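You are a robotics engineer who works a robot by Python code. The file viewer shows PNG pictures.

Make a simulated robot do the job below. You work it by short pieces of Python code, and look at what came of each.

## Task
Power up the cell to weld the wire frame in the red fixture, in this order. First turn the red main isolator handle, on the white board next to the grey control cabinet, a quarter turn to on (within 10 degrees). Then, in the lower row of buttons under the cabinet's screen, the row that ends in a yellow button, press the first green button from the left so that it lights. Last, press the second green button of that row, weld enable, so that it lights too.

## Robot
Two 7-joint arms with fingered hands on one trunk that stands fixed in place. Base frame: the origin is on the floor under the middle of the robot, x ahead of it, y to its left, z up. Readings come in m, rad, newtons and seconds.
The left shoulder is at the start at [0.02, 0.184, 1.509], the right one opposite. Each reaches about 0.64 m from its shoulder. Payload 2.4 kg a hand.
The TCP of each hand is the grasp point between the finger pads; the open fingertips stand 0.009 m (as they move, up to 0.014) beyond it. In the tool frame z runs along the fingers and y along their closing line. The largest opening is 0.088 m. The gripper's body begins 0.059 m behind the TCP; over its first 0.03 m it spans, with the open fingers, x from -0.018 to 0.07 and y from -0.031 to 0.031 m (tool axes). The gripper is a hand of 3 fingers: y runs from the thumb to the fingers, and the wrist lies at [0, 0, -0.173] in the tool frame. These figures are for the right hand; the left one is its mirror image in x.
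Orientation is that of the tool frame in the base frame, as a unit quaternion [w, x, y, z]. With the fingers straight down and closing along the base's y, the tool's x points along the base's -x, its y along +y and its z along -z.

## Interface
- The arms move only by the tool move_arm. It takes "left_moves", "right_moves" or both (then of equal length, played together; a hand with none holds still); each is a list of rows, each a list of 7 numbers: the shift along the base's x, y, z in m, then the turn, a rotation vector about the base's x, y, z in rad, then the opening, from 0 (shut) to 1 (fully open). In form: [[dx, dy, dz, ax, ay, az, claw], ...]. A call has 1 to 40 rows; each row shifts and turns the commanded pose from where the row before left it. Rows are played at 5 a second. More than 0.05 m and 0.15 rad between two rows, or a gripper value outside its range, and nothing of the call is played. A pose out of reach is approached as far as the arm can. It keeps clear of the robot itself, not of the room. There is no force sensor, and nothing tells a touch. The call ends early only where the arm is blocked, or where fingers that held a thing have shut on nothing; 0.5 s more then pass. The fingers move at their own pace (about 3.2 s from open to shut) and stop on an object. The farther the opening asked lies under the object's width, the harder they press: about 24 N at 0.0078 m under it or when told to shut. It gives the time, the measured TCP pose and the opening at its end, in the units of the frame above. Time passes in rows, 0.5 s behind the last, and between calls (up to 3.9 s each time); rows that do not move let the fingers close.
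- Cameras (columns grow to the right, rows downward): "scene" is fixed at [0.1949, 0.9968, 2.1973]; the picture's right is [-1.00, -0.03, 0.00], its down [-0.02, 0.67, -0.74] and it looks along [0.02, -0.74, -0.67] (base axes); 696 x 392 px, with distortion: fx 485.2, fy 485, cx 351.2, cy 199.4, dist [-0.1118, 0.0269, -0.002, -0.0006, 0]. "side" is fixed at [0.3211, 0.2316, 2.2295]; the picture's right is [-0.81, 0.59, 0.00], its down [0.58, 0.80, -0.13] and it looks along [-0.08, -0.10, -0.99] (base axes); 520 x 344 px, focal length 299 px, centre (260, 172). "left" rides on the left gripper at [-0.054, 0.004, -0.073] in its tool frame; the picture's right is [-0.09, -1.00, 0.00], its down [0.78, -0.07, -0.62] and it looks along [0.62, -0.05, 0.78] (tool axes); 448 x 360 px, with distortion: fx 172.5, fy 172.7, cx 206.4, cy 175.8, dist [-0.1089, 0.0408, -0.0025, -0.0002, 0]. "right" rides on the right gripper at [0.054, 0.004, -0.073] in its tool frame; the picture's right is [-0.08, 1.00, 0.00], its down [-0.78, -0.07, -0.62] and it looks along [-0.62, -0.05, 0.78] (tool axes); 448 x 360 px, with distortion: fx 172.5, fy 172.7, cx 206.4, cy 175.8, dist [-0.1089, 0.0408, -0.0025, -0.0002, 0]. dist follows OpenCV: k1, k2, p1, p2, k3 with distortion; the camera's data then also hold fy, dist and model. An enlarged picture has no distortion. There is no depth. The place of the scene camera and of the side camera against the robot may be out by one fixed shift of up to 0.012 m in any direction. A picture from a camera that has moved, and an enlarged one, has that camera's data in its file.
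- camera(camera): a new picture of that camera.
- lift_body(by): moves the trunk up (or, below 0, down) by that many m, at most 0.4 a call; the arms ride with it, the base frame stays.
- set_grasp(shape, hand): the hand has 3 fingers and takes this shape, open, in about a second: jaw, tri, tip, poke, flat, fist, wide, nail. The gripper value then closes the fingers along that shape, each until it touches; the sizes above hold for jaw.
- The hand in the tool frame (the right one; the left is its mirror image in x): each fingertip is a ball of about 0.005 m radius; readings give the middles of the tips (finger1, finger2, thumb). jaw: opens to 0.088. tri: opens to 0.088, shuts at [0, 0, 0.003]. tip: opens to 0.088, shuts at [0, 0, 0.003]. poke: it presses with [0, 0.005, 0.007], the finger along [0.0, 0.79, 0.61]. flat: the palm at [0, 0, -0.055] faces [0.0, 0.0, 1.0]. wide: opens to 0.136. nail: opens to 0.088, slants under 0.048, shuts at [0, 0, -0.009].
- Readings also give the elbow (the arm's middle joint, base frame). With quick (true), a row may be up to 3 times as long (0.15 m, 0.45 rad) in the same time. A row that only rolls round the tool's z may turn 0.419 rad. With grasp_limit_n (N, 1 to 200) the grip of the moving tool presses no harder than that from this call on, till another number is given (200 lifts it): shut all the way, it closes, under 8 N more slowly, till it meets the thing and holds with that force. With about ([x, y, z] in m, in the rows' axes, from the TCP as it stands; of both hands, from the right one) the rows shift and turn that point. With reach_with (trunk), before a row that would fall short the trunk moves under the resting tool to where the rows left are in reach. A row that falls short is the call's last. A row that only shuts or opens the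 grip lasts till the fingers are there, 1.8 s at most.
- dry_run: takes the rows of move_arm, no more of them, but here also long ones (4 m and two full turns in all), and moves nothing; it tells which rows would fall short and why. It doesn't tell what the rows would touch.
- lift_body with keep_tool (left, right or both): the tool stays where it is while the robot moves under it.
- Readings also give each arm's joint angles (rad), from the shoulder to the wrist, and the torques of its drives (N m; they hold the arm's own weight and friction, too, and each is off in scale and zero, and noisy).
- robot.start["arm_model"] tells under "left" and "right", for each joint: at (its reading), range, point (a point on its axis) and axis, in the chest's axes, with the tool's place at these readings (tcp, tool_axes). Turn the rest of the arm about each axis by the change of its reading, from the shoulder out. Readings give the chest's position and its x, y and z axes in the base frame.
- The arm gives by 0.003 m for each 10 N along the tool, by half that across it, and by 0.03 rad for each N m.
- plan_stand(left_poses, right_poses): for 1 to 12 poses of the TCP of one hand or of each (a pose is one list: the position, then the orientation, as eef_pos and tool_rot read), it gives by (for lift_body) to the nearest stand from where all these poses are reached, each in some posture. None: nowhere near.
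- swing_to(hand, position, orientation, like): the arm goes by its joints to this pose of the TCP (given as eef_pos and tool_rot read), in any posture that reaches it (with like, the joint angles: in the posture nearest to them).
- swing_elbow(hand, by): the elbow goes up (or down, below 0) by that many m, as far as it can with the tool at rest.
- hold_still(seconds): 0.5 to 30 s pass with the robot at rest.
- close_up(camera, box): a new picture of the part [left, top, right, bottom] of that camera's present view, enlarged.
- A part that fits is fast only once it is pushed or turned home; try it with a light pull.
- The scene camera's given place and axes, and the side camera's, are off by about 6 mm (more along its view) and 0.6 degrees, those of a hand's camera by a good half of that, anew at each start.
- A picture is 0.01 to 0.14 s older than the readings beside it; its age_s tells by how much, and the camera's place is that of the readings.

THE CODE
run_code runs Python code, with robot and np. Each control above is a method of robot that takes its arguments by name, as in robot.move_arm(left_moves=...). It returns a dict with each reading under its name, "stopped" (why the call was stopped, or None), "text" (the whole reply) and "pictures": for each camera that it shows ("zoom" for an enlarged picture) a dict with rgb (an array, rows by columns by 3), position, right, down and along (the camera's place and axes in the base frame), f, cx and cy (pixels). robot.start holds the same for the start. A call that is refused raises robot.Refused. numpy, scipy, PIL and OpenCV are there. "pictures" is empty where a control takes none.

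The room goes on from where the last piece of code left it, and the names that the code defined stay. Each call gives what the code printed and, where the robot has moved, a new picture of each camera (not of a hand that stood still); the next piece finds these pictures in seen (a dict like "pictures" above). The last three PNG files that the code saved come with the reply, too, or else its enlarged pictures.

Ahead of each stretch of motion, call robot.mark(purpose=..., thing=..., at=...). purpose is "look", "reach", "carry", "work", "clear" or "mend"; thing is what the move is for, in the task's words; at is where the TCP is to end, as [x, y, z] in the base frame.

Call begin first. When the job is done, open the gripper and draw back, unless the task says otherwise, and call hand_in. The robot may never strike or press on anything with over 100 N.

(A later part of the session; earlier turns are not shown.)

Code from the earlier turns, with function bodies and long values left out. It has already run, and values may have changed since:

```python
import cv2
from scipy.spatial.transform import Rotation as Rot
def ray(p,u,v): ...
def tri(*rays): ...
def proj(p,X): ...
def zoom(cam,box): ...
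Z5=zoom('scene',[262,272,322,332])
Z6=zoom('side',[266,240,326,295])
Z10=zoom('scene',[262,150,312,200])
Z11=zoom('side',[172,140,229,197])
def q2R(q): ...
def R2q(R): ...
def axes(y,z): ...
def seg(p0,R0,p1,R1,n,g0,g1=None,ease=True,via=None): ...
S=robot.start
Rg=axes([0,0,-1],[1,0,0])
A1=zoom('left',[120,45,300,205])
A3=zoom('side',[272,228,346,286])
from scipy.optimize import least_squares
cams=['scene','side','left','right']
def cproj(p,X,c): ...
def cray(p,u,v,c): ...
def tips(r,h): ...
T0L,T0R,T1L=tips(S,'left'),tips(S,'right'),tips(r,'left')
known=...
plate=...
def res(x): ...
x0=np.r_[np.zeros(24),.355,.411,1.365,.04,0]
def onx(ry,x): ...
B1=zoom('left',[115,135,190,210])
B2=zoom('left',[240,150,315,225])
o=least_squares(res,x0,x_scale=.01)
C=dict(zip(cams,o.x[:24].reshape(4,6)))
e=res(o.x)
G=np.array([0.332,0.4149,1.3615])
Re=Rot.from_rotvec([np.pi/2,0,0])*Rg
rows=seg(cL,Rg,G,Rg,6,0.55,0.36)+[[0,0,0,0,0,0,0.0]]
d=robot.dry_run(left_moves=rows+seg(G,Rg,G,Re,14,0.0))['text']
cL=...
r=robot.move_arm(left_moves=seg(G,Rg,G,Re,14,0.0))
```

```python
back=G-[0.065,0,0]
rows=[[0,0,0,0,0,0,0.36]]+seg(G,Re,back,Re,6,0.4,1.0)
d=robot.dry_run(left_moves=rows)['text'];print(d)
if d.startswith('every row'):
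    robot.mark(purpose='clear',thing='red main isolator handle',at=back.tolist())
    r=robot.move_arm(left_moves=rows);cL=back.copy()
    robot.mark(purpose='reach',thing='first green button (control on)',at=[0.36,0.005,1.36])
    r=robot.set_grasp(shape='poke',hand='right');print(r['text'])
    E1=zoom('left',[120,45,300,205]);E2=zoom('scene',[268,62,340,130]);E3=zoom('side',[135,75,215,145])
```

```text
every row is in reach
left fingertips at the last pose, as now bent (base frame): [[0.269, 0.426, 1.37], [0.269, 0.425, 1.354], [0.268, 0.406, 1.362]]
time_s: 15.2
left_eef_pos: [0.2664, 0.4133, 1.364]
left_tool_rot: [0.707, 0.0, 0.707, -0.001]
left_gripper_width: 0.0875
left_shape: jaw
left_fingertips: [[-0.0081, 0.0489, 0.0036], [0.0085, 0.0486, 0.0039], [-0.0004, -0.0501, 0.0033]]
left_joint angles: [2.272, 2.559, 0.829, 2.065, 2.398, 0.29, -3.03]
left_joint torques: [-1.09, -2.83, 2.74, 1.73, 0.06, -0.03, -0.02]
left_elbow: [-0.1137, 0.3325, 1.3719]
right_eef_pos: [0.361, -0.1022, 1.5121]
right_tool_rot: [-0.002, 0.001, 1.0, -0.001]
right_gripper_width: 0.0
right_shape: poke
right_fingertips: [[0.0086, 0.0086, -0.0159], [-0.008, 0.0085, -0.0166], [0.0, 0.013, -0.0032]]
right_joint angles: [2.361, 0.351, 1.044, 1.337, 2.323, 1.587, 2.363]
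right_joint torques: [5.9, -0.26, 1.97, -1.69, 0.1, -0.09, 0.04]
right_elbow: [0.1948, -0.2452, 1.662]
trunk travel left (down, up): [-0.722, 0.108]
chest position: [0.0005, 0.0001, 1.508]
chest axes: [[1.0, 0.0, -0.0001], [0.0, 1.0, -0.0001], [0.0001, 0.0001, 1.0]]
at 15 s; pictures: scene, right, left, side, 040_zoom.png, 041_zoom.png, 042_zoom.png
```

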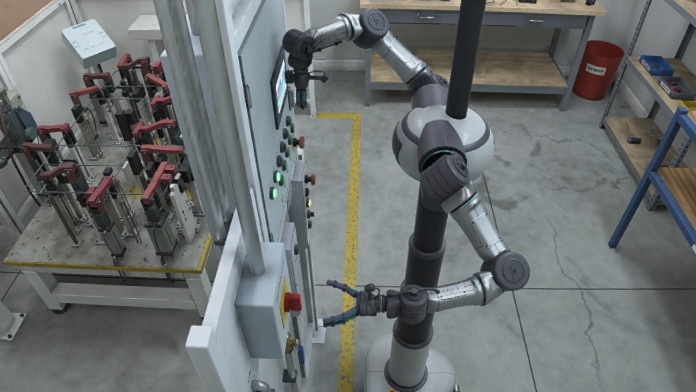

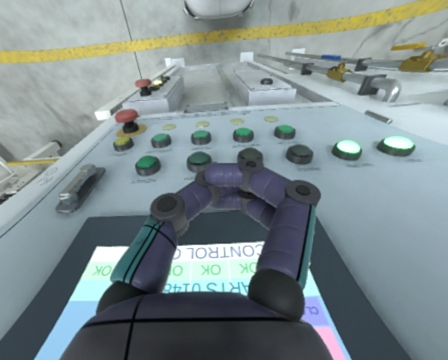

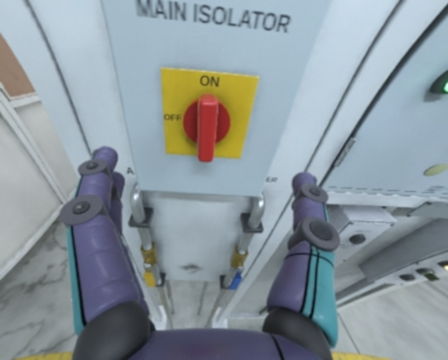

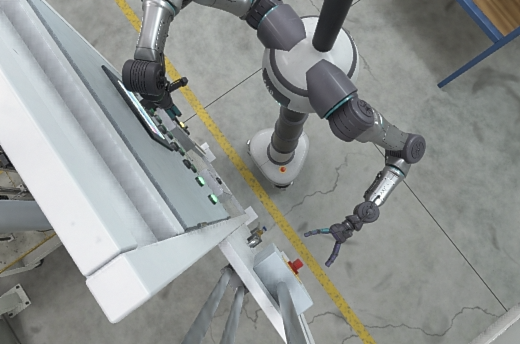

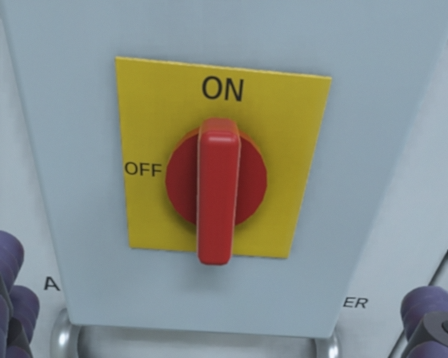

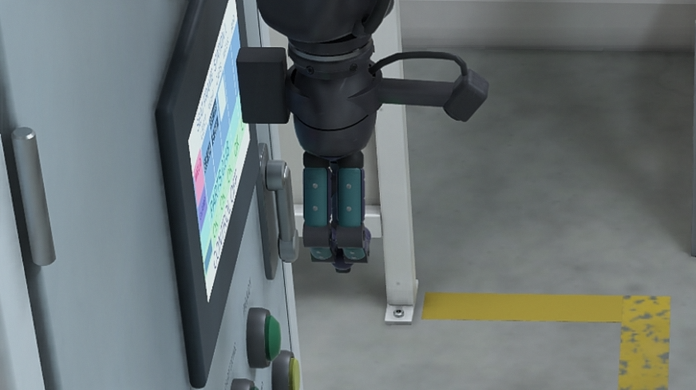

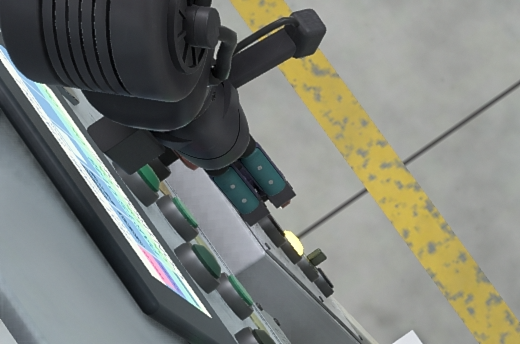

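```python
c=robot.camera(camera='right');print(c['text'],c.keys())
print(robot.dry_run(right_moves=[[0,0,0,0,0,0,1]])['text'])
for uv in [(200,135),(239,137),(230,265),(199,264)]: print(onx(cray(E1,*uv,C['left']),0.325))
F1=zoom('right',[140,120,330,270]);F2=zoom('right',[220,105,310,177]);F3=zoom('side',[150,90,207,135])
```

```text
taken dict_keys(['stopped', 'text', 'taken', 'pictures'])
every row is in reach
right fingertips at the last pose, as now bent (base frame): [[0.353, -0.094, 1.528], [0.369, -0.094, 1.528], [0.361, -0.09, 1.515]]
[0.325  0.4212 1.3837]
[0.325  0.4088 1.3842]
[0.325  0.4063 1.3352]
[0.325  0.4187 1.3347]
at 15 s; pictures: scene, side, 046_zoom.png, 047_zoom.png, 048_zoom.png
```

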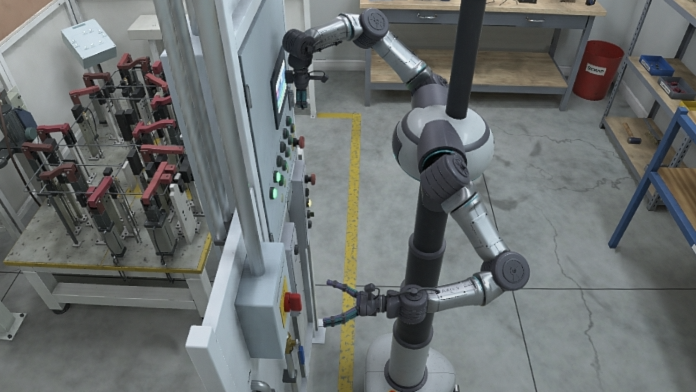

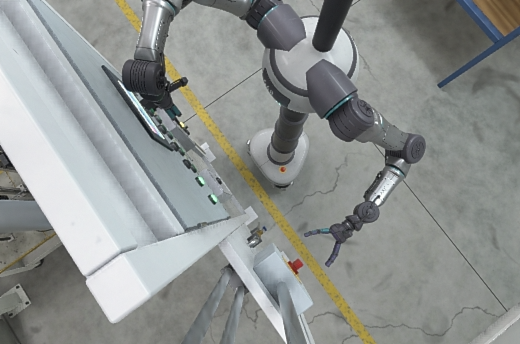

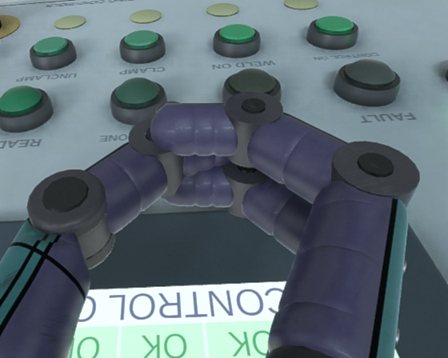

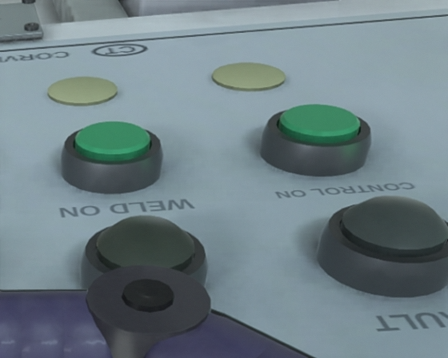

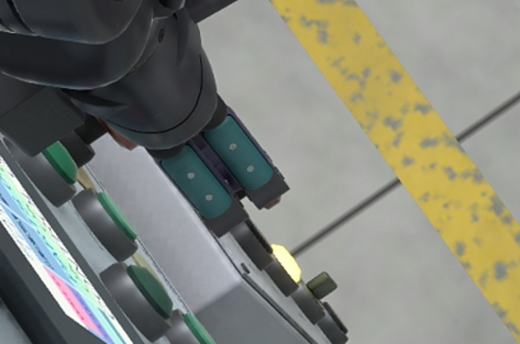

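```python
for nm,a,b,c in [('control',(320,121),(321,238),(225,164)),('weld',(113,137),(345,122),(153,62))]:
    print(nm,tri(cray(F2,*a,C['right']),cray(Z10,*b,C['scene']),cray(Z11,*c,C['side'])),tri(cray(Z10,*b,C['scene']),cray(Z11,*c,C['side'])))
pR=np.array(r['right_eef_pos']);RR=q2R(r['right_tool_rot'])
tip=np.array([0,0.013,-0.003])
B=np.array([0.412,0.008,1.36]);a=np.radians(10)
for nm,Rp in [('cam below',axes([0,1,0],[np.cos(a),-np.sin(a),0])),('cam below0',axes([0,1,0],[1,0,0])),('cam left',axes([0,0,1],[np.cos(a),0,-np.sin(a)])),('cam right',axes([0,0,-1],[np.cos(a),0,np.sin(a)]))]:
    p1=B-[0.045,0,0]-Rp.apply(tip);p2=p1+[0.045,0,0];dy=np.array([0,-.06,0])
    rows=seg(pR,RR,p1,Rp,18,1,via=[0.32,-0.06,1.42])+seg(p1,Rp,p2,Rp,3,1)+seg(p2,Rp,p1+dy,Rp,3,1)+seg(p1+dy,Rp,p2+dy,Rp,3,1)+seg(p2+dy,Rp,p2+dy+[-.1,-.04,0],Rp,4,1)
    print(nm,robot.dry_run(right_moves=rows)['text'])
```

```text
control (array([0.4159, 0.0117, 1.3471]), [np.float64(0.0012810710094211366), np.float64(0.0004780373877615371), np.float64(0.0013617626116897072)]) (array([0.4151, 0.0134, 1.3491]), [np.float64(0.00012184216026803713), np.float64(0.00012184216026796054)])
weld (array([ 0.4153, -0.0511,  1.3484]), [np.float64(0.0010271305414108036), np.float64(0.0002631433593808162), np.float64(0.0010970992732633154)]) (array([ 0.4147, -0.0497,  1.3499]), [np.float64(0.00013072767705327743), np.float64(0.00013072767705321826)])
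cam below right hand would fall short: row 9, 10, 11, 12, 13, 14, 15, 16, 17, 18, 30, 31 (row 9: joint 1, 7 at its end (1 is at the shoulder); short by 0.012 m and 0.105 rad; another posture of the arm reaches the last pose; with reach_with the robot looks for a place from which the rows are in reach)
right fingertips at the last pose, as now bent (base frame): [[0.299, -0.094, 1.352], [0.299, -0.094, 1.368], [0.312, -0.093, 1.36]]
cam below0 every row is in reach
right fingertips at the last pose, as now bent (base frame): [[0.299, -0.097, 1.352], [0.299, -0.097, 1.368], [0.312, -0.093, 1.36]]
cam left right hand would fall short: row 10, 11, 12, 13, 14, 15, 16, 17, 18, 30, 31 (row 10: joint 5, 7 at its end (1 is at the shoulder); short by 0.007 m and 0.07 rad; another posture of the arm reaches the last pose; with reach_with the robot looks for a place from which the rows are in reach)
right fingertips at the last pose, as now bent (base frame): [[0.299, -0.083, 1.358], [0.299, -0.099, 1.358], [0.312, -0.092, 1.359]]
cam right right hand would fall short: row 29, 30, 31 (row 29: joint 6, 7 at its end (1 is at the shoulder); short by 0.011 m and 0.0 rad; another posture of the arm reaches the last pose; with reach_with the robot looks for a place from which the rows are in reach)
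right fingertips at the last pose, as now bent (base frame): [[0.299, -0.1, 1.363], [0.299, -0.084, 1.363], [0.312, -0.092, 1.361]]
at 15 s; pictures: scene, side
```

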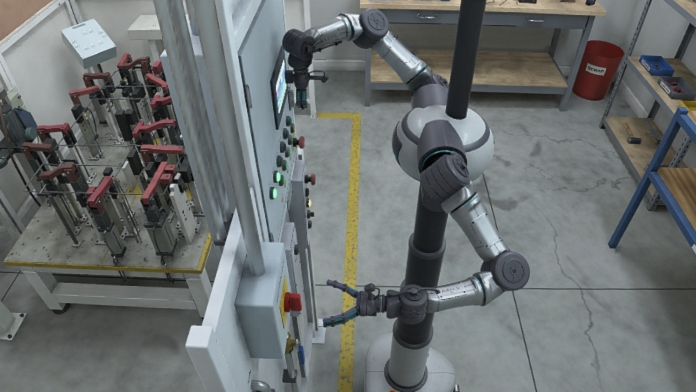

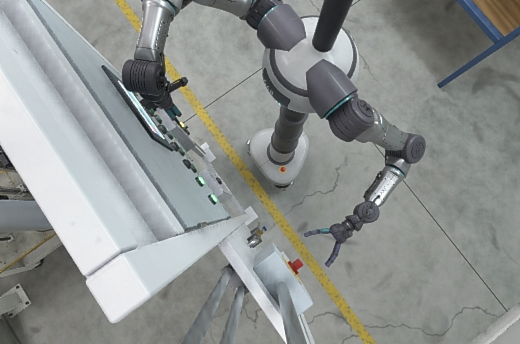

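```python
B=np.array([0.4155,0.012,1.348])
def pose(roll,a): return Rot.from_rotvec([np.radians(roll),0,0])*axes([0,1,0],[np.cos(np.radians(a)),-np.sin(np.radians(a)),0])
def fk(h,q):
    m=S['arm_model'][h];R=Rot.identity();t=np.zeros(3);pts=[]
    for i in range(7):
        p=np.array(m['point'][i]);pts.append(R.apply(p)+t)
        Ri=Rot.from_rotvec(np.array(m['axis'][i])*(q[i]-m['at'][i]))
        t=R.apply(p-Ri.apply(p))+t;R=R*Ri
    c=np.array(S['chest position'])
    return R.apply(m['tcp'])+t+c,R*Rot.from_matrix(np.array(m['tool_axes']).T),np.array(pts)+c
for roll in (0,-20,-40,-60,-90):
  for a in (0,8):
    Rp=pose(roll,a)
    p1=B-[0.04,0,0]-Rp.apply(tip);p2=p1+[0.045,0,0];dy=np.array([0,-.063,0])
    rows=seg(pR,RR,p1,Rp,18,1,via=[0.335,-0.06,1.42])+seg(p1,Rp,p2,Rp,3,1)+seg(p2,Rp,p1+dy,Rp,3,1)+seg(p1+dy,Rp,p2+dy,Rp,3,1)+seg(p2+dy,Rp,p2+dy+[-.09,-.04,0],Rp,4,1)
    print(roll,a,robot.dry_run(right_moves=rows)['text'].split('\n')[0][:170])
```

```text
0 0 every row is in reach
0 8 right hand would fall short: row 9, 10, 11, 12, 13, 14, 15, 16, 17, 18, 30, 31 (row 9: joint 1, 2, 7 at its end (1 is at the shoulder); short by 0.012 m and 0.105 rad; an
-20 0 every row is in reach
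-20 8 right hand would fall short: row 10, 11 (row 10: joint 6, 7 at its end (1 is at the shoulder); short by 0.007 m and 0.052 rad; another posture of the arm reaches the last
-40 0 every row is in reach
-40 8 right hand would fall short: row 12, 13, 15 (row 12: joint 6, 7 at its end (1 is at the shoulder); short by 0.005 m and 0.052 rad; another posture of the arm reaches the 
-60 0 every row is in reach
-60 8 right hand would fall short: row 18 (row 18: joint 6, 7 at its end (1 is at the shoulder); short by 0.006 m and 0.07 rad; another posture of the arm reaches the last pose
-90 0 right hand would fall short: row 31 (row 31: joint 6, 7 at its end (1 is at the shoulder); short by 0.01 m and 0.0 rad; another posture of the arm reaches the last pose; 
-90 8 right hand would fall short: row 30, 31 (row 30: joint 6, 7 at its end (1 is at the shoulder); short by 0.022 m and 0.0 rad; another posture of the arm reaches the last p
at 15 s; pictures: scene, side
```

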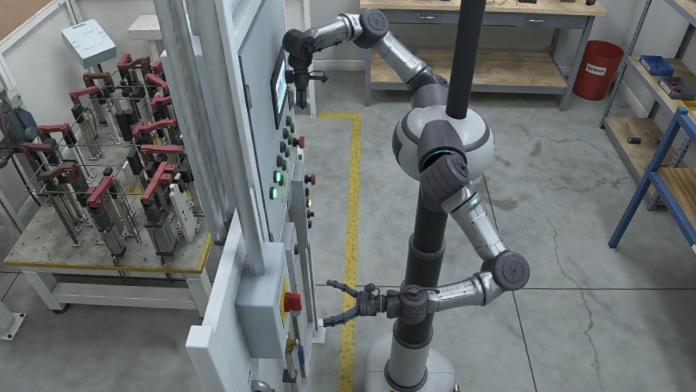

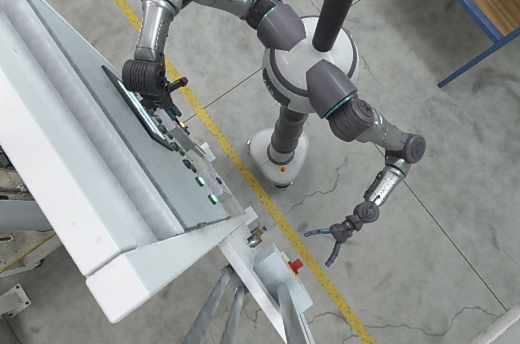

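```python
rng=np.array(S['arm_model']['right']['range'])
def ik(p,R,q0,h='right'):
    def f(q):
        a,b,_=fk(h,q);m=(q-rng.mean(1))/(np.diff(rng)[:,0]/2)
        return np.r_[(a-p)*100,(b*R.inv()).as_rotvec()*20,(q-q0)*.3,m**5*.15]
    return least_squares(f,np.clip(q0,rng[:,0]+1e-3,rng[:,1]-1e-3),bounds=(rng[:,0],rng[:,1])).x
for roll,a in [(0,0),(-20,0),(-40,0),(-40,5),(-60,0)]:
    Rp=pose(roll,a);p1=B-[0.04,0,0]-Rp.apply(tip)
    rows=seg(pR,RR,p1,Rp,16,1,via=[0.335,-0.06,1.42]);q=np.array(r['right_joint angles']);p=pR.copy();R=RR;mx=[]
    for w in rows:
        p=p+w[:3];R=Rot.from_rotvec(w[3:6])*R;q=ik(p,R,q)
        mx.append((p+R.apply([[-.05,.02,-.08],[-.05,-.02,-.08],[-.018,.045,-.02],[-.018,-.03,-.02],[0,.013,.009]]))[:,0].max())
    print(roll,a,q,fk('right',q)[2][[3,5]],np.round(mx,3))
```

```text
0 0 [ 2.6317 -0.4014  0.3567  1.7507  2.0632  0.1781  3.002 ] [[ 0.1476 -0.0825  1.6847]
 [ 0.3082 -0.0166  1.5458]] [0.405 0.397 0.387 0.376 0.365 0.357 0.357 0.359 0.361 0.364 0.368 0.372
 0.376 0.381 0.384 0.388]
-20 0 [ 1.037   0.2554  1.4059  1.9408 -0.5777  1.7505  2.8656] [[ 0.2232 -0.2198  1.3828]
 [ 0.2054 -0.0003  1.3524]] [0.405 0.397 0.388 0.377 0.366 0.358 0.356 0.358 0.36  0.364 0.367 0.372
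 0.376 0.38  0.384 0.388]
-40 0 [ 1.2529  0.1925  1.2065  1.9443 -0.3812  1.8602  2.7129] [[ 0.2451 -0.2061  1.4239]
 [ 0.2054  0.002   1.3563]] [0.405 0.398 0.389 0.378 0.367 0.36  0.358 0.357 0.359 0.363 0.367 0.371
 0.376 0.38  0.384 0.388]
-40 5 [ 1.1774  0.1588  1.2465  1.8768 -0.4796  1.9103  2.6623] [[ 0.2391 -0.1977  1.4079]
 [ 0.2049  0.0133  1.3468]] [0.405 0.397 0.388 0.378 0.366 0.359 0.356 0.357 0.36  0.363 0.367 0.371
 0.376 0.38  0.384 0.387]
-60 0 [ 1.5575  0.0148  0.9222  1.9403 -0.0206  1.936   2.7355] [[ 0.2598 -0.1671  1.4886]
 [ 0.2054  0.0054  1.3593]] [0.406 0.399 0.39  0.38  0.369 0.363 0.36  0.358 0.358 0.362 0.366 0.37
 0.375 0.38  0.384 0.388]
at 15 s; pictures: none, as the robot has not moved
```

```python
Rp=pose(-40,0);p1=B-[0.04,0,0]-Rp.apply(tip)
RR0=q2R([0,0,1,0]);pR0=np.array([0.3611,-0.1023,1.5121])
rows=seg(pR0,RR0,p1,Rp,18,1,via=[0.335,-0.06,1.42])
d=robot.dry_run(right_moves=rows)['text'];print(d)
if d.startswith('every row'):
    robot.mark(purpose='reach',thing='first green button (control on)',at=p1.tolist())
    r=robot.move_arm(right_moves=rows);print(r['text']);cR=p1.copy();cRR=Rp
    print(p1,R2q(Rp))
    G1=zoom('right',[130,70,330,230]);G2=zoom('scene',[266,150,336,202]);G3=zoom('side',[175,135,249,193])
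    T2=tips(r,'right')
    for X in T2: print(X,proj(G1,X),cproj(G2,X,C['scene'])[0],cproj(G3,X,C['side'])[0])
```

```text
every row is in reach
right fingertips at the last pose, as now bent (base frame): [[0.363, 0.003, 1.345], [0.363, 0.014, 1.358], [0.376, 0.012, 1.349]]
time_s: 19.7
left_eef_pos: [0.2661, 0.4132, 1.3643]
left_tool_rot: [0.705, 0.0, 0.71, -0.001]
left_gripper_width: 0.0875
left_shape: jaw
left_fingertips: [[-0.0081, 0.0489, 0.0036], [0.0085, 0.0486, 0.0039], [-0.0004, -0.0501, 0.0033]]
left_joint angles: [2.264, 2.553, 0.833, 2.07, 2.386, 0.283, -3.012]
left_joint torques: [-0.92, -2.86, 2.63, 1.66, 0.08, 0.04, 0.0]
left_elbow: [-0.1137, 0.3353, 1.3743]
right_eef_pos: [0.3788, 0.0032, 1.356]
right_tool_rot: [0.665, -0.241, 0.665, -0.242]
right_gripper_width: 0.0
right_shape: poke
right_fingertips: [[0.0082, 0.0076, -0.0216], [-0.0081, 0.0064, -0.0222], [0.0007, 0.0001, 0.0027]]
right_joint angles: [1.347, 0.145, 1.108, 1.937, -0.278, 1.899, 2.829]
right_joint torques: [5.81, 0.02, 2.56, 0.36, -0.39, -0.03, -0.04]
right_elbow: [0.2541, -0.1983, 1.442]
right joints allow a turn about the tool's z of: [1.222, -6.283]
trunk travel left (down, up): [-0.722, 0.108]
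chest position: [-0.0006, 0.0009, 1.5075]
chest axes: [[1.0, 0.0, -0.0002], [0.0, 1.0, -0.0002], [0.0002, 0.0002, 1.0]]
[0.3785 0.002  1.3564] [np.float64(0.6644630243886748), np.float64(-0.24184476264797525), np.float64(0.6644630243886748), np.float64(-0.24184476264797525)]
[0.3572 0.0038 1.3448] [205.5102 252.4825] [381.0355 222.8045] [241.9295 110.0592]
[0.3566 0.0133 1.3581] [201.9818 311.8522] [377.5387 212.0863] [249.1803 119.6492]
[0.3815 0.0028 1.3554] [169.4057 214.0522] [312.3922 197.6783] [197.3953 132.9576]
at 20 s; pictures: scene, right, left, side, 068_zoom.png, 069_zoom.png, 070_zoom.png
```

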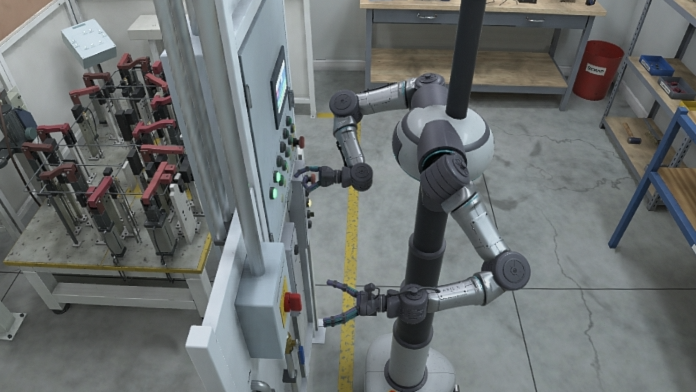

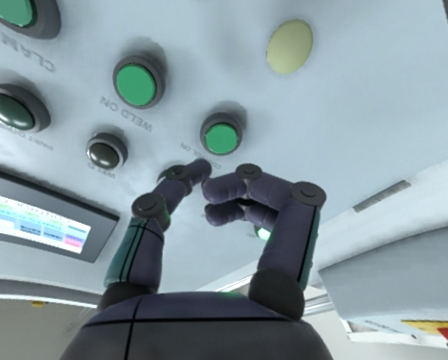

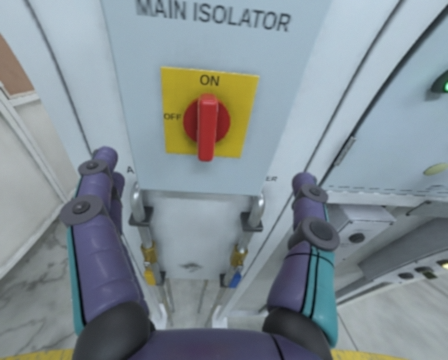

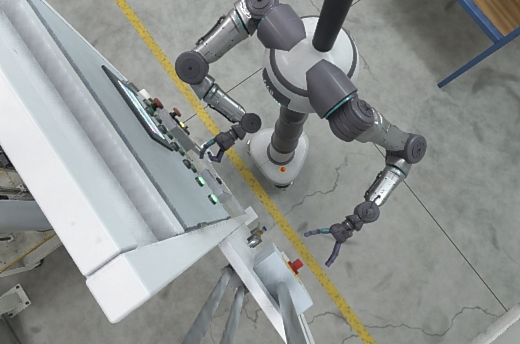

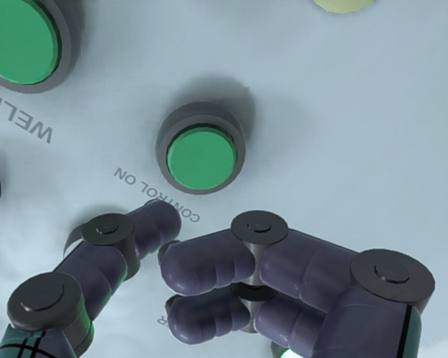

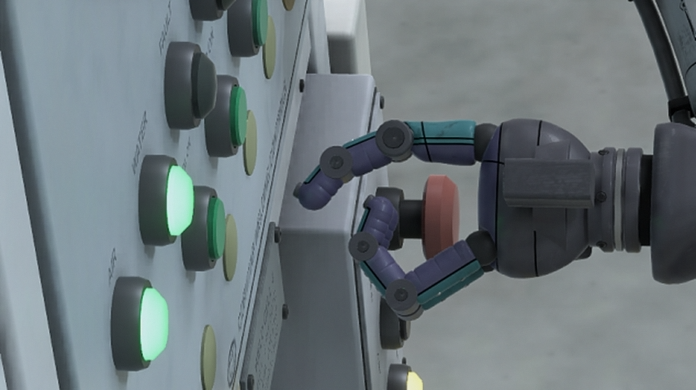

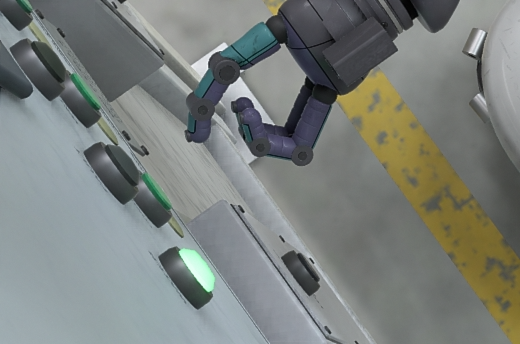

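```python
G4=zoom('right',[100,45,260,173])
def green_blobs(p,minA=300):
    im=p['rgb'].astype(int);m=((im[...,1]-im[...,0]>55)&(im[...,1]>130)).astype(np.uint8)
    cs,_=cv2.findContours(m,cv2.RETR_EXTERNAL,cv2.CHAIN_APPROX_NONE)
    return [cv2.fitEllipse(c) for c in cs if cv2.contourArea(c)>minA]
bl=sorted(green_blobs(G4),key=lambda e:-e[0][0]);print(bl,green_blobs(F2))
known+= [('right',G1,T2[2],(160,221)),('right',G1,T2[0],(188,266)),('right',G1,T2[1],(190,319)),('scene',G2,T2[2],(311,195)),('side',G3,T2[2],(198,131))]
bobs=[(0,'right',F2,(320,121)),(0,'scene',Z10,(321,238)),(0,'side',Z11,(225,164)),(0,'right',G4,bl[0][0]),
(1,'right',F2,(113,137)),(1,'scene',Z10,(345,122)),(1,'side',Z11,(153,62)),(1,'right',G4,bl[1][0])]
def res2(x):
    e=list(res(x[:29]));C=dict(zip(cams,x[:24].reshape(4,6)))
    for i,k,p,uv in bobs:
        q,z=cproj(p,x[29+3*i:32+3*i],C[k]);e+=list((q-uv)*z/p['f']/0.0006)
    return np.array(e)
o2=least_squares(res2,np.r_[o.x,B,B+[0,-.063,0]],x_scale=.01);C=dict(zip(cams,o2.x[:24].reshape(4,6)))
print(C,o2.cost,o2.x[29:],res2(o2.x)[-16:])
BC,BW=o2.x[29:32],o2.x[32:35]
print('dia',bl[0][1][1]*cproj(G4,BC,C['right'])[1]/G4['f'])
```

```text
[((337.73846435546875, 269.99481201171875), (70.0411376953125, 81.16943359375), 81.37467193603516), ((103.42704772949219, 119.18621826171875), (88.77819061279297, 118.96040344238281), 142.8658447265625)] [((112.33564758300781, 137.9419403076172), (31.081769943237305, 70.1700668334961), 89.41942596435547), ((320.87689208984375, 120.55619049072266), (29.187911987304688, 73.21538543701172), 94.74655151367188)]
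{'scene': array([-0.0053, -0.004 , -0.0054,  0.0132, -0.0002, -0.0032]), 'side': array([-0.0042,  0.0021, -0.0011,  0.0069,  0.0064, -0.0037]), 'left': array([ 0.0001, -0.0047,  0.0061,  0.0003, -0.0001, -0.0016]), 'right': array([ 0.0025, -0.0018,  0.    ,  0.0015, -0.0007,  0.0001])} 14.980867110052063 [ 0.4152  0.0131  1.348   0.4147 -0.0495  1.349 ] [ 0.3744 -0.0271 -0.0488  0.1486 -0.1918 -0.3142 -0.044  -0.1782 -0.3767
  0.3075  0.0208  0.2004  0.3192  0.0648 -0.0695  0.1812]
dia 0.02129026433967634
at 20 s; pictures: 072_zoom.png
```

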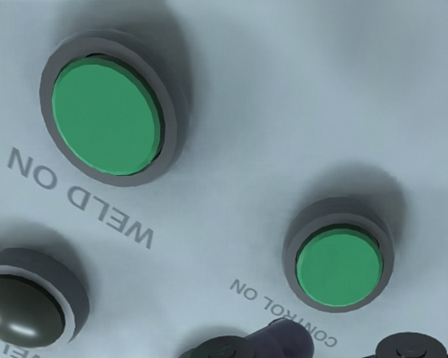

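```python
tipc=np.array([0.0005,0.0003,0.003])
def tcp_for(Bc,depth): return Bc+[depth-0.005,0,0]-Rp.apply(tipc)
a1=tcp_for(BC,-0.010);a2=tcp_for(BC,0.0055)
rows=seg(cR,Rp,a1,Rp,3,1,ease=False,via=[cR[0]+0.008,a1[1],a1[2]])+seg(a1,Rp,a2,Rp,4,1,ease=False)
robot.mark(purpose='work',thing='first green button (control on)',at=a2.tolist())
r=robot.move_arm(right_moves=rows);print(r['text'],a2);cR=a2.copy()
H1=zoom('right',[130,90,290,220]);H2=zoom('scene',[266,150,336,202]);H3=zoom('side',[175,135,249,193])
```

```text
time_s: 21.5
left_eef_pos: [0.265, 0.4133, 1.3642]
left_tool_rot: [0.705, 0.0, 0.709, -0.001]
left_gripper_width: 0.0875
left_shape: jaw
left_fingertips: [[-0.0081, 0.0489, 0.0036], [0.0085, 0.0486, 0.0039], [-0.0004, -0.0501, 0.0033]]
left_joint angles: [2.265, 2.555, 0.831, 2.068, 2.386, 0.284, -3.014]
left_joint torques: [-1.08, -2.66, 2.84, 1.73, 0.08, -0.07, 0.05]
left_elbow: [-0.1137, 0.3353, 1.3743]
right_eef_pos: [0.4103, 0.0133, 1.3487]
right_tool_rot: [0.665, -0.241, 0.665, -0.242]
right_gripper_width: 0.0
right_shape: poke
right_fingertips: [[0.0082, 0.0076, -0.0216], [-0.0081, 0.0064, -0.0222], [-0.0006, 0.001, 0.0021]]
right_joint angles: [1.189, 0.164, 1.297, 1.745, -0.412, 1.688, 2.69]
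right_joint torques: [6.71, 0.42, 2.92, 0.11, -0.21, -0.11, -0.07]
right_elbow: [0.2383, -0.202, 1.412]
right joints allow a turn about the tool's z of: [1.222, -6.283]
trunk travel left (down, up): [-0.722, 0.108]
chest position: [-0.0014, -0.0002, 1.5089]
chest axes: [[1.0, 0.0, 0.0013], [0.0, 1.0, 0.0], [-0.0013, 0.0, 1.0]] [0.4127 0.0132 1.3486]
at 21 s; pictures: scene, right, side, 074_zoom.png, 075_zoom.png, 076_zoom.png
```

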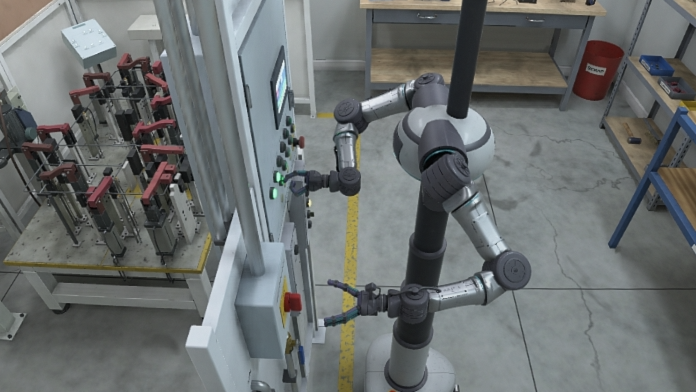

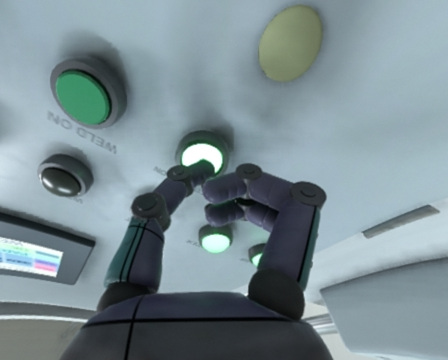

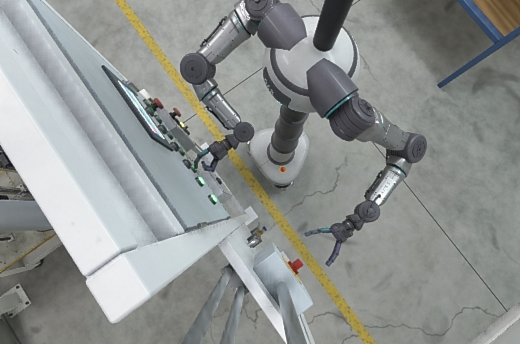

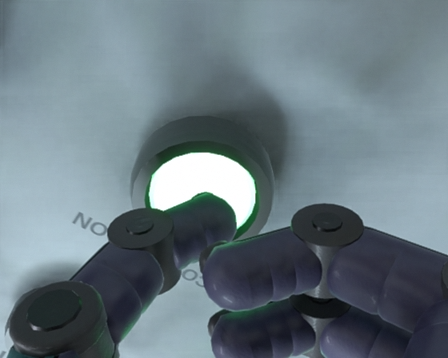

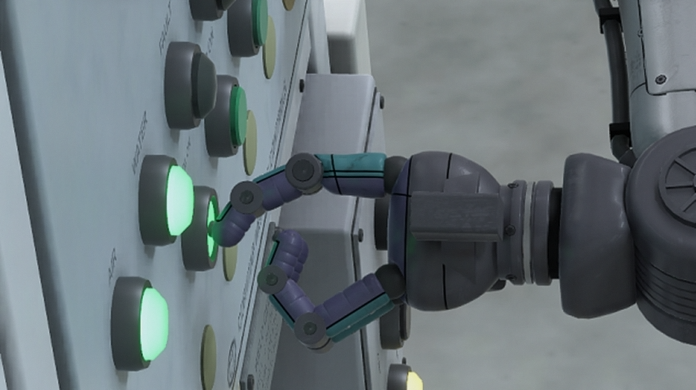

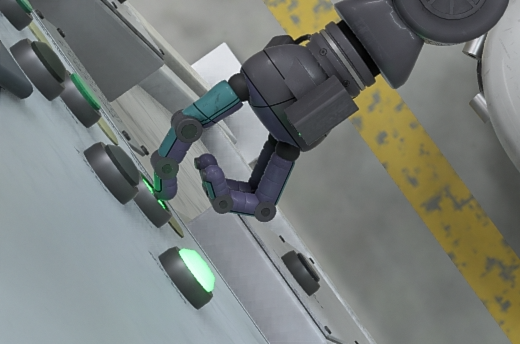

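```python
b0=tcp_for(BC,-0.012);b1=tcp_for(BW,-0.012)
rows=seg(cR,Rp,b0,Rp,2,1,ease=False)+seg(b0,Rp,b1,Rp,6,1,via=(b0+b1)/2-[0.025,0,0])
d=robot.dry_run(right_moves=rows)['text'];print(d)
if d.startswith('every row'):
    robot.mark(purpose='reach',thing='second green button (weld enable)',at=b1.tolist())
    r=robot.move_arm(right_moves=rows);print(r['text'],b1);cR=b1.copy()
    H1=zoom('right',[0,170,160,300]);H2=zoom('scene',[255,120,345,202]);H3=zoom('scene',[255,55,305,130])
```

```text
every row is in reach
right fingertips at the last pose, as now bent (base frame): [[0.373, -0.049, 1.339], [0.373, -0.039, 1.351], [0.397, -0.048, 1.349]]
time_s: 23.5
left_eef_pos: [0.2676, 0.4138, 1.3646]
left_tool_rot: [0.705, 0.001, 0.709, -0.002]
left_gripper_width: 0.0875
left_shape: jaw
left_fingertips: [[-0.0081, 0.0489, 0.0036], [0.0085, 0.0486, 0.0039], [-0.0004, -0.0501, 0.0033]]
left_joint angles: [2.265, 2.555, 0.831, 2.068, 2.386, 0.284, -3.014]
left_joint torques: [-1.18, -2.83, 2.84, 1.67, 0.07, -0.08, 0.02]
left_elbow: [-0.1137, 0.3353, 1.3743]
right_eef_pos: [0.397, -0.0488, 1.3499]
right_tool_rot: [0.664, -0.241, 0.665, -0.241]
right_gripper_width: 0.0
right_shape: poke
right_fingertips: [[0.0082, 0.0076, -0.0216], [-0.0081, 0.0064, -0.0222], [-0.0009, 0.0005, 0.0027]]
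right_joint angles: [1.11, 0.449, 1.351, 2.011, -0.546, 1.66, 2.623]
right_joint torques: [5.45, 0.02, 2.11, 1.29, -0.4, 0.01, -0.07]
right_elbow: [0.2192, -0.2642, 1.4019]
right joints allow a turn about the tool's z of: [1.222, -6.283]
trunk travel left (down, up): [-0.722, 0.108]
chest position: [-0.0003, 0.0001, 1.5089]
chest axes: [[1.0, 0.0, -0.0002], [0.0, 1.0, 0.0], [0.0002, 0.0, 1.0]] [ 0.3947 -0.0495  1.3496]
at 24 s; pictures: scene, right, side, 080_zoom.png, 081_zoom.png, 082_zoom.png
```

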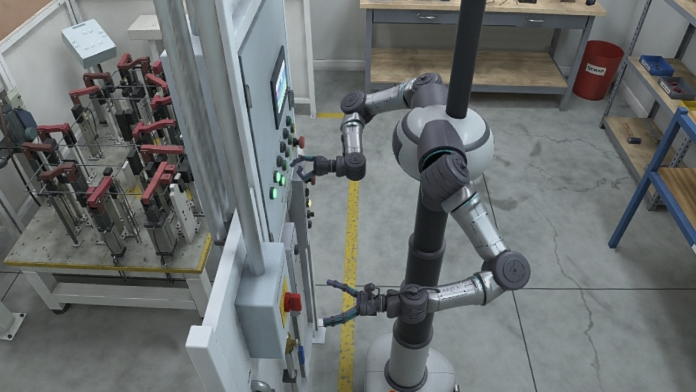

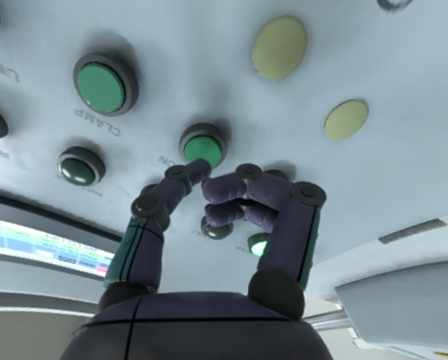

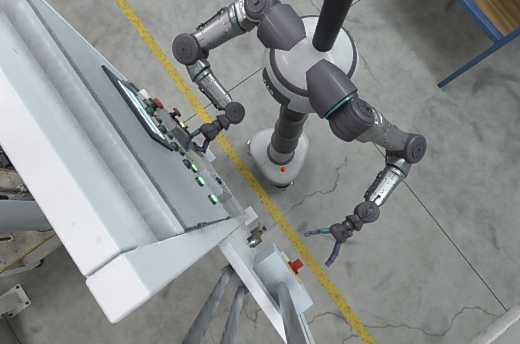

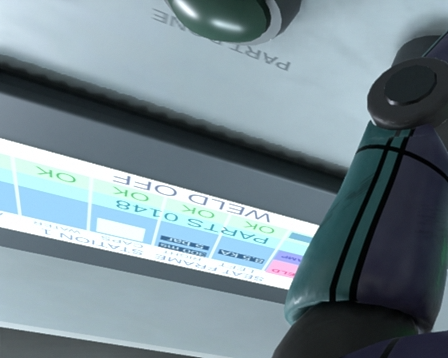

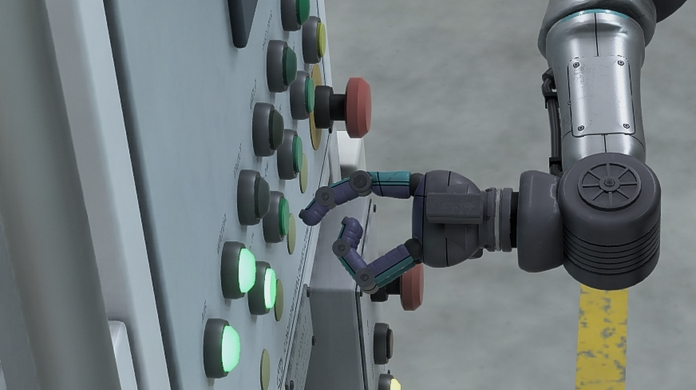

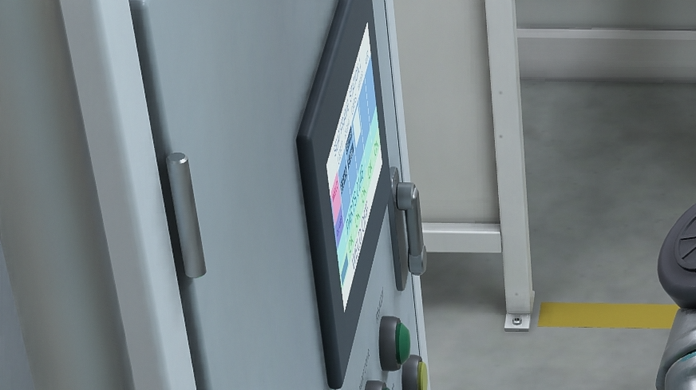

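```python
b2=tcp_for(BW,0.0055)
robot.mark(purpose='work',thing='second green button (weld enable)',at=b2.tolist())
r=robot.move_arm(right_moves=seg(cR,Rp,b2,Rp,4,1,ease=False));print(r['right_eef_pos'],r['right_fingertips'],r['stopped'],b2);cR=b2.copy()
H1=zoom('right',[0,170,160,300]);H2=zoom('scene',[255,120,345,202])
```

```text
[0.4102, -0.0494, 1.3487] [[0.0082, 0.0076, -0.0216], [-0.0081, 0.0064, -0.0222], [0.0001, 0.0007, 0.0023]] None [ 0.4122 -0.0495  1.3496]
at 25 s; pictures: scene, right, side, 085_zoom.png, 086_zoom.png
```

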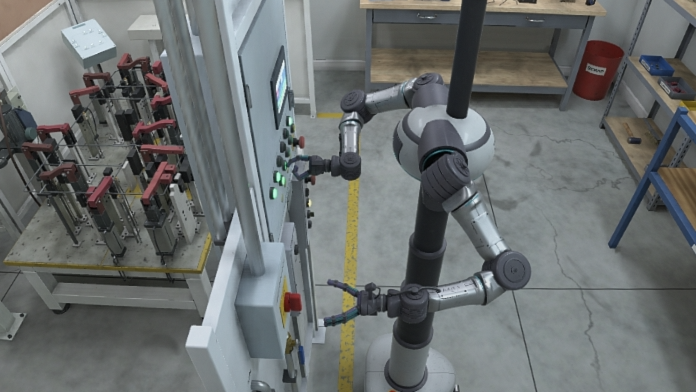

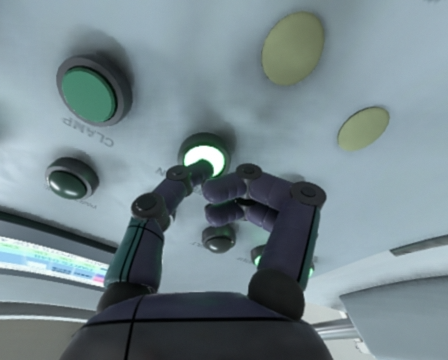

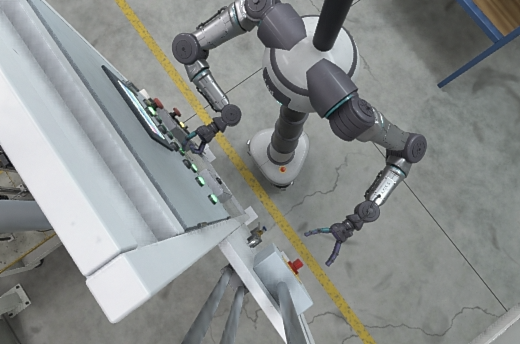

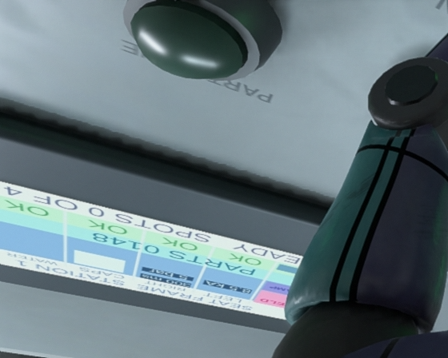

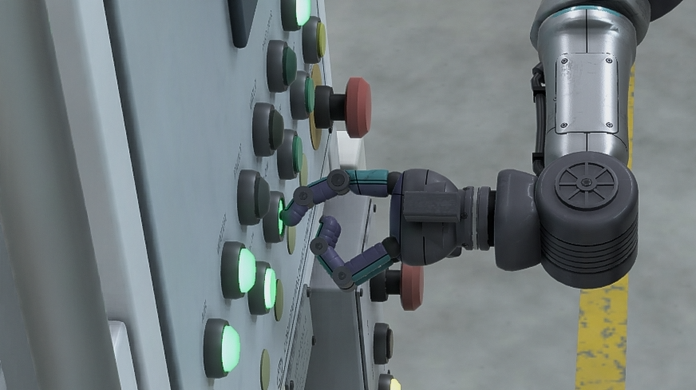

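```python
e1=np.array([0.325,-0.075,1.3496])
rows=seg(cR,Rp,e1,Rp,7,1,via=cR-[0.055,0,0])
d=robot.dry_run(right_moves=rows)['text'];print(d)
if d.startswith('every row'):
    robot.mark(purpose='clear',thing='second green button (weld enable)',at=e1.tolist())
    r=robot.move_arm(right_moves=rows);print(r['stopped'])
    r=robot.set_grasp(shape='jaw',hand='right');print(r['text'])
    H1=zoom('right',[70,50,310,240]);H2=zoom('scene',[255,112,345,202]);H3=zoom('left',[120,45,300,205])
```

```text
every row is in reach
right fingertips at the last pose, as now bent (base frame): [[0.303, -0.074, 1.339], [0.303, -0.064, 1.351], [0.327, -0.074, 1.349]]
None
time_s: 27.4
left_eef_pos: [0.2667, 0.4143, 1.3649]
left_tool_rot: [0.705, 0.0, 0.709, -0.001]
left_gripper_width: 0.0875
left_shape: jaw
left_fingertips: [[-0.0081, 0.0489, 0.0036], [0.0085, 0.0486, 0.0039], [-0.0004, -0.0501, 0.0033]]
left_joint angles: [2.264, 2.555, 0.831, 2.07, 2.386, 0.284, -3.012]
left_joint torques: [-1.16, -2.83, 2.85, 1.75, 0.08, -0.04, 0.01]
left_elbow: [-0.1137, 0.3353, 1.3743]
right_eef_pos: [0.3252, -0.0756, 1.3492]
right_tool_rot: [0.664, -0.241, 0.666, -0.242]
right_gripper_width: 0.088
right_shape: jaw
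right_fingertips: [[0.0082, 0.0481, 0.0037], [-0.0079, 0.0476, 0.0049], [-0.0002, -0.049, 0.0027]]
right_joint angles: [0.862, 0.586, 1.408, 2.316, -0.81, 1.777, 2.429]
right_joint torques: [4.23, 0.51, 1.62, 1.77, -0.35, -0.06, 0.0]
right_elbow: [0.1799, -0.2955, 1.3664]
trunk travel left (down, up): [-0.722, 0.108]
chest position: [0.0009, -0.0008, 1.5094]
chest axes: [[1.0, 0.0, -0.0001], [0.0, 1.0, -0.0001], [0.0001, 0.0001, 1.0]]
at 27 s; pictures: scene, right, side, 091_zoom.png, 092_zoom.png, 093_zoom.png
```

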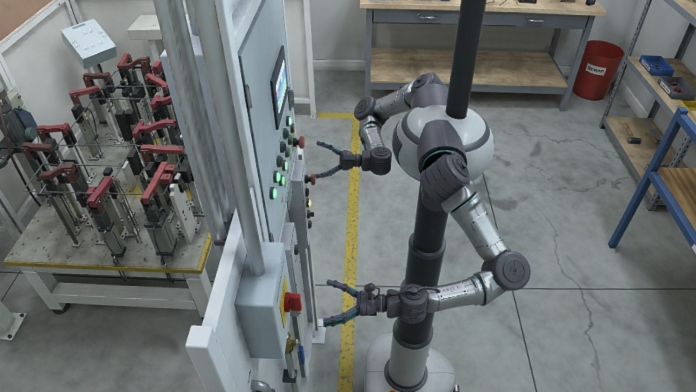

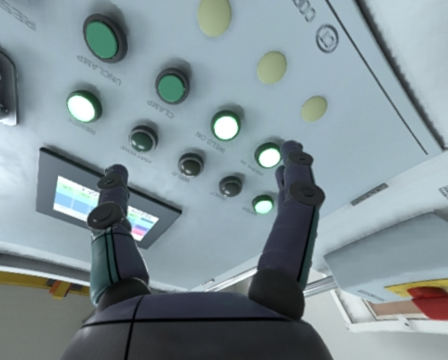

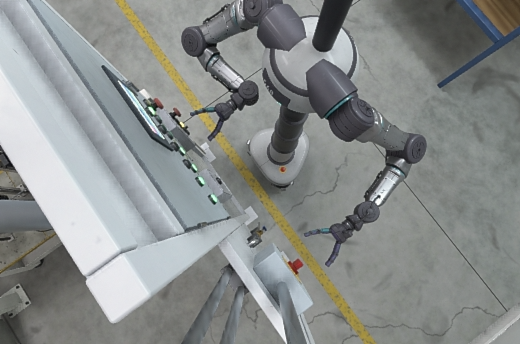

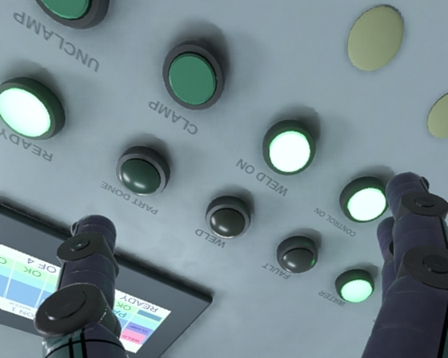

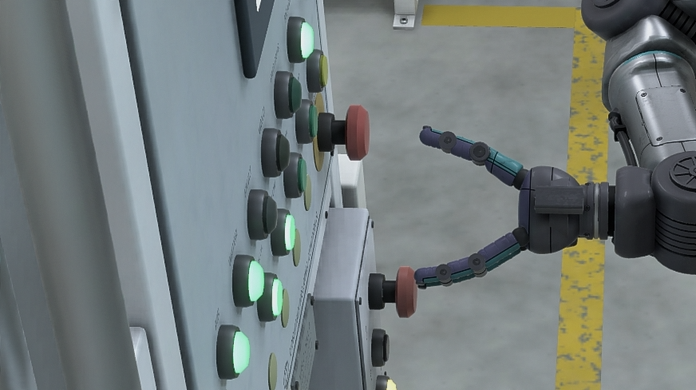

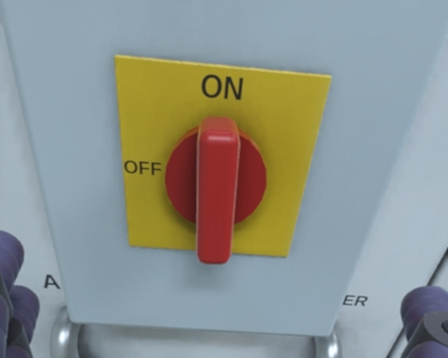

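Request:
hand_in()

```text
Handed in.
```

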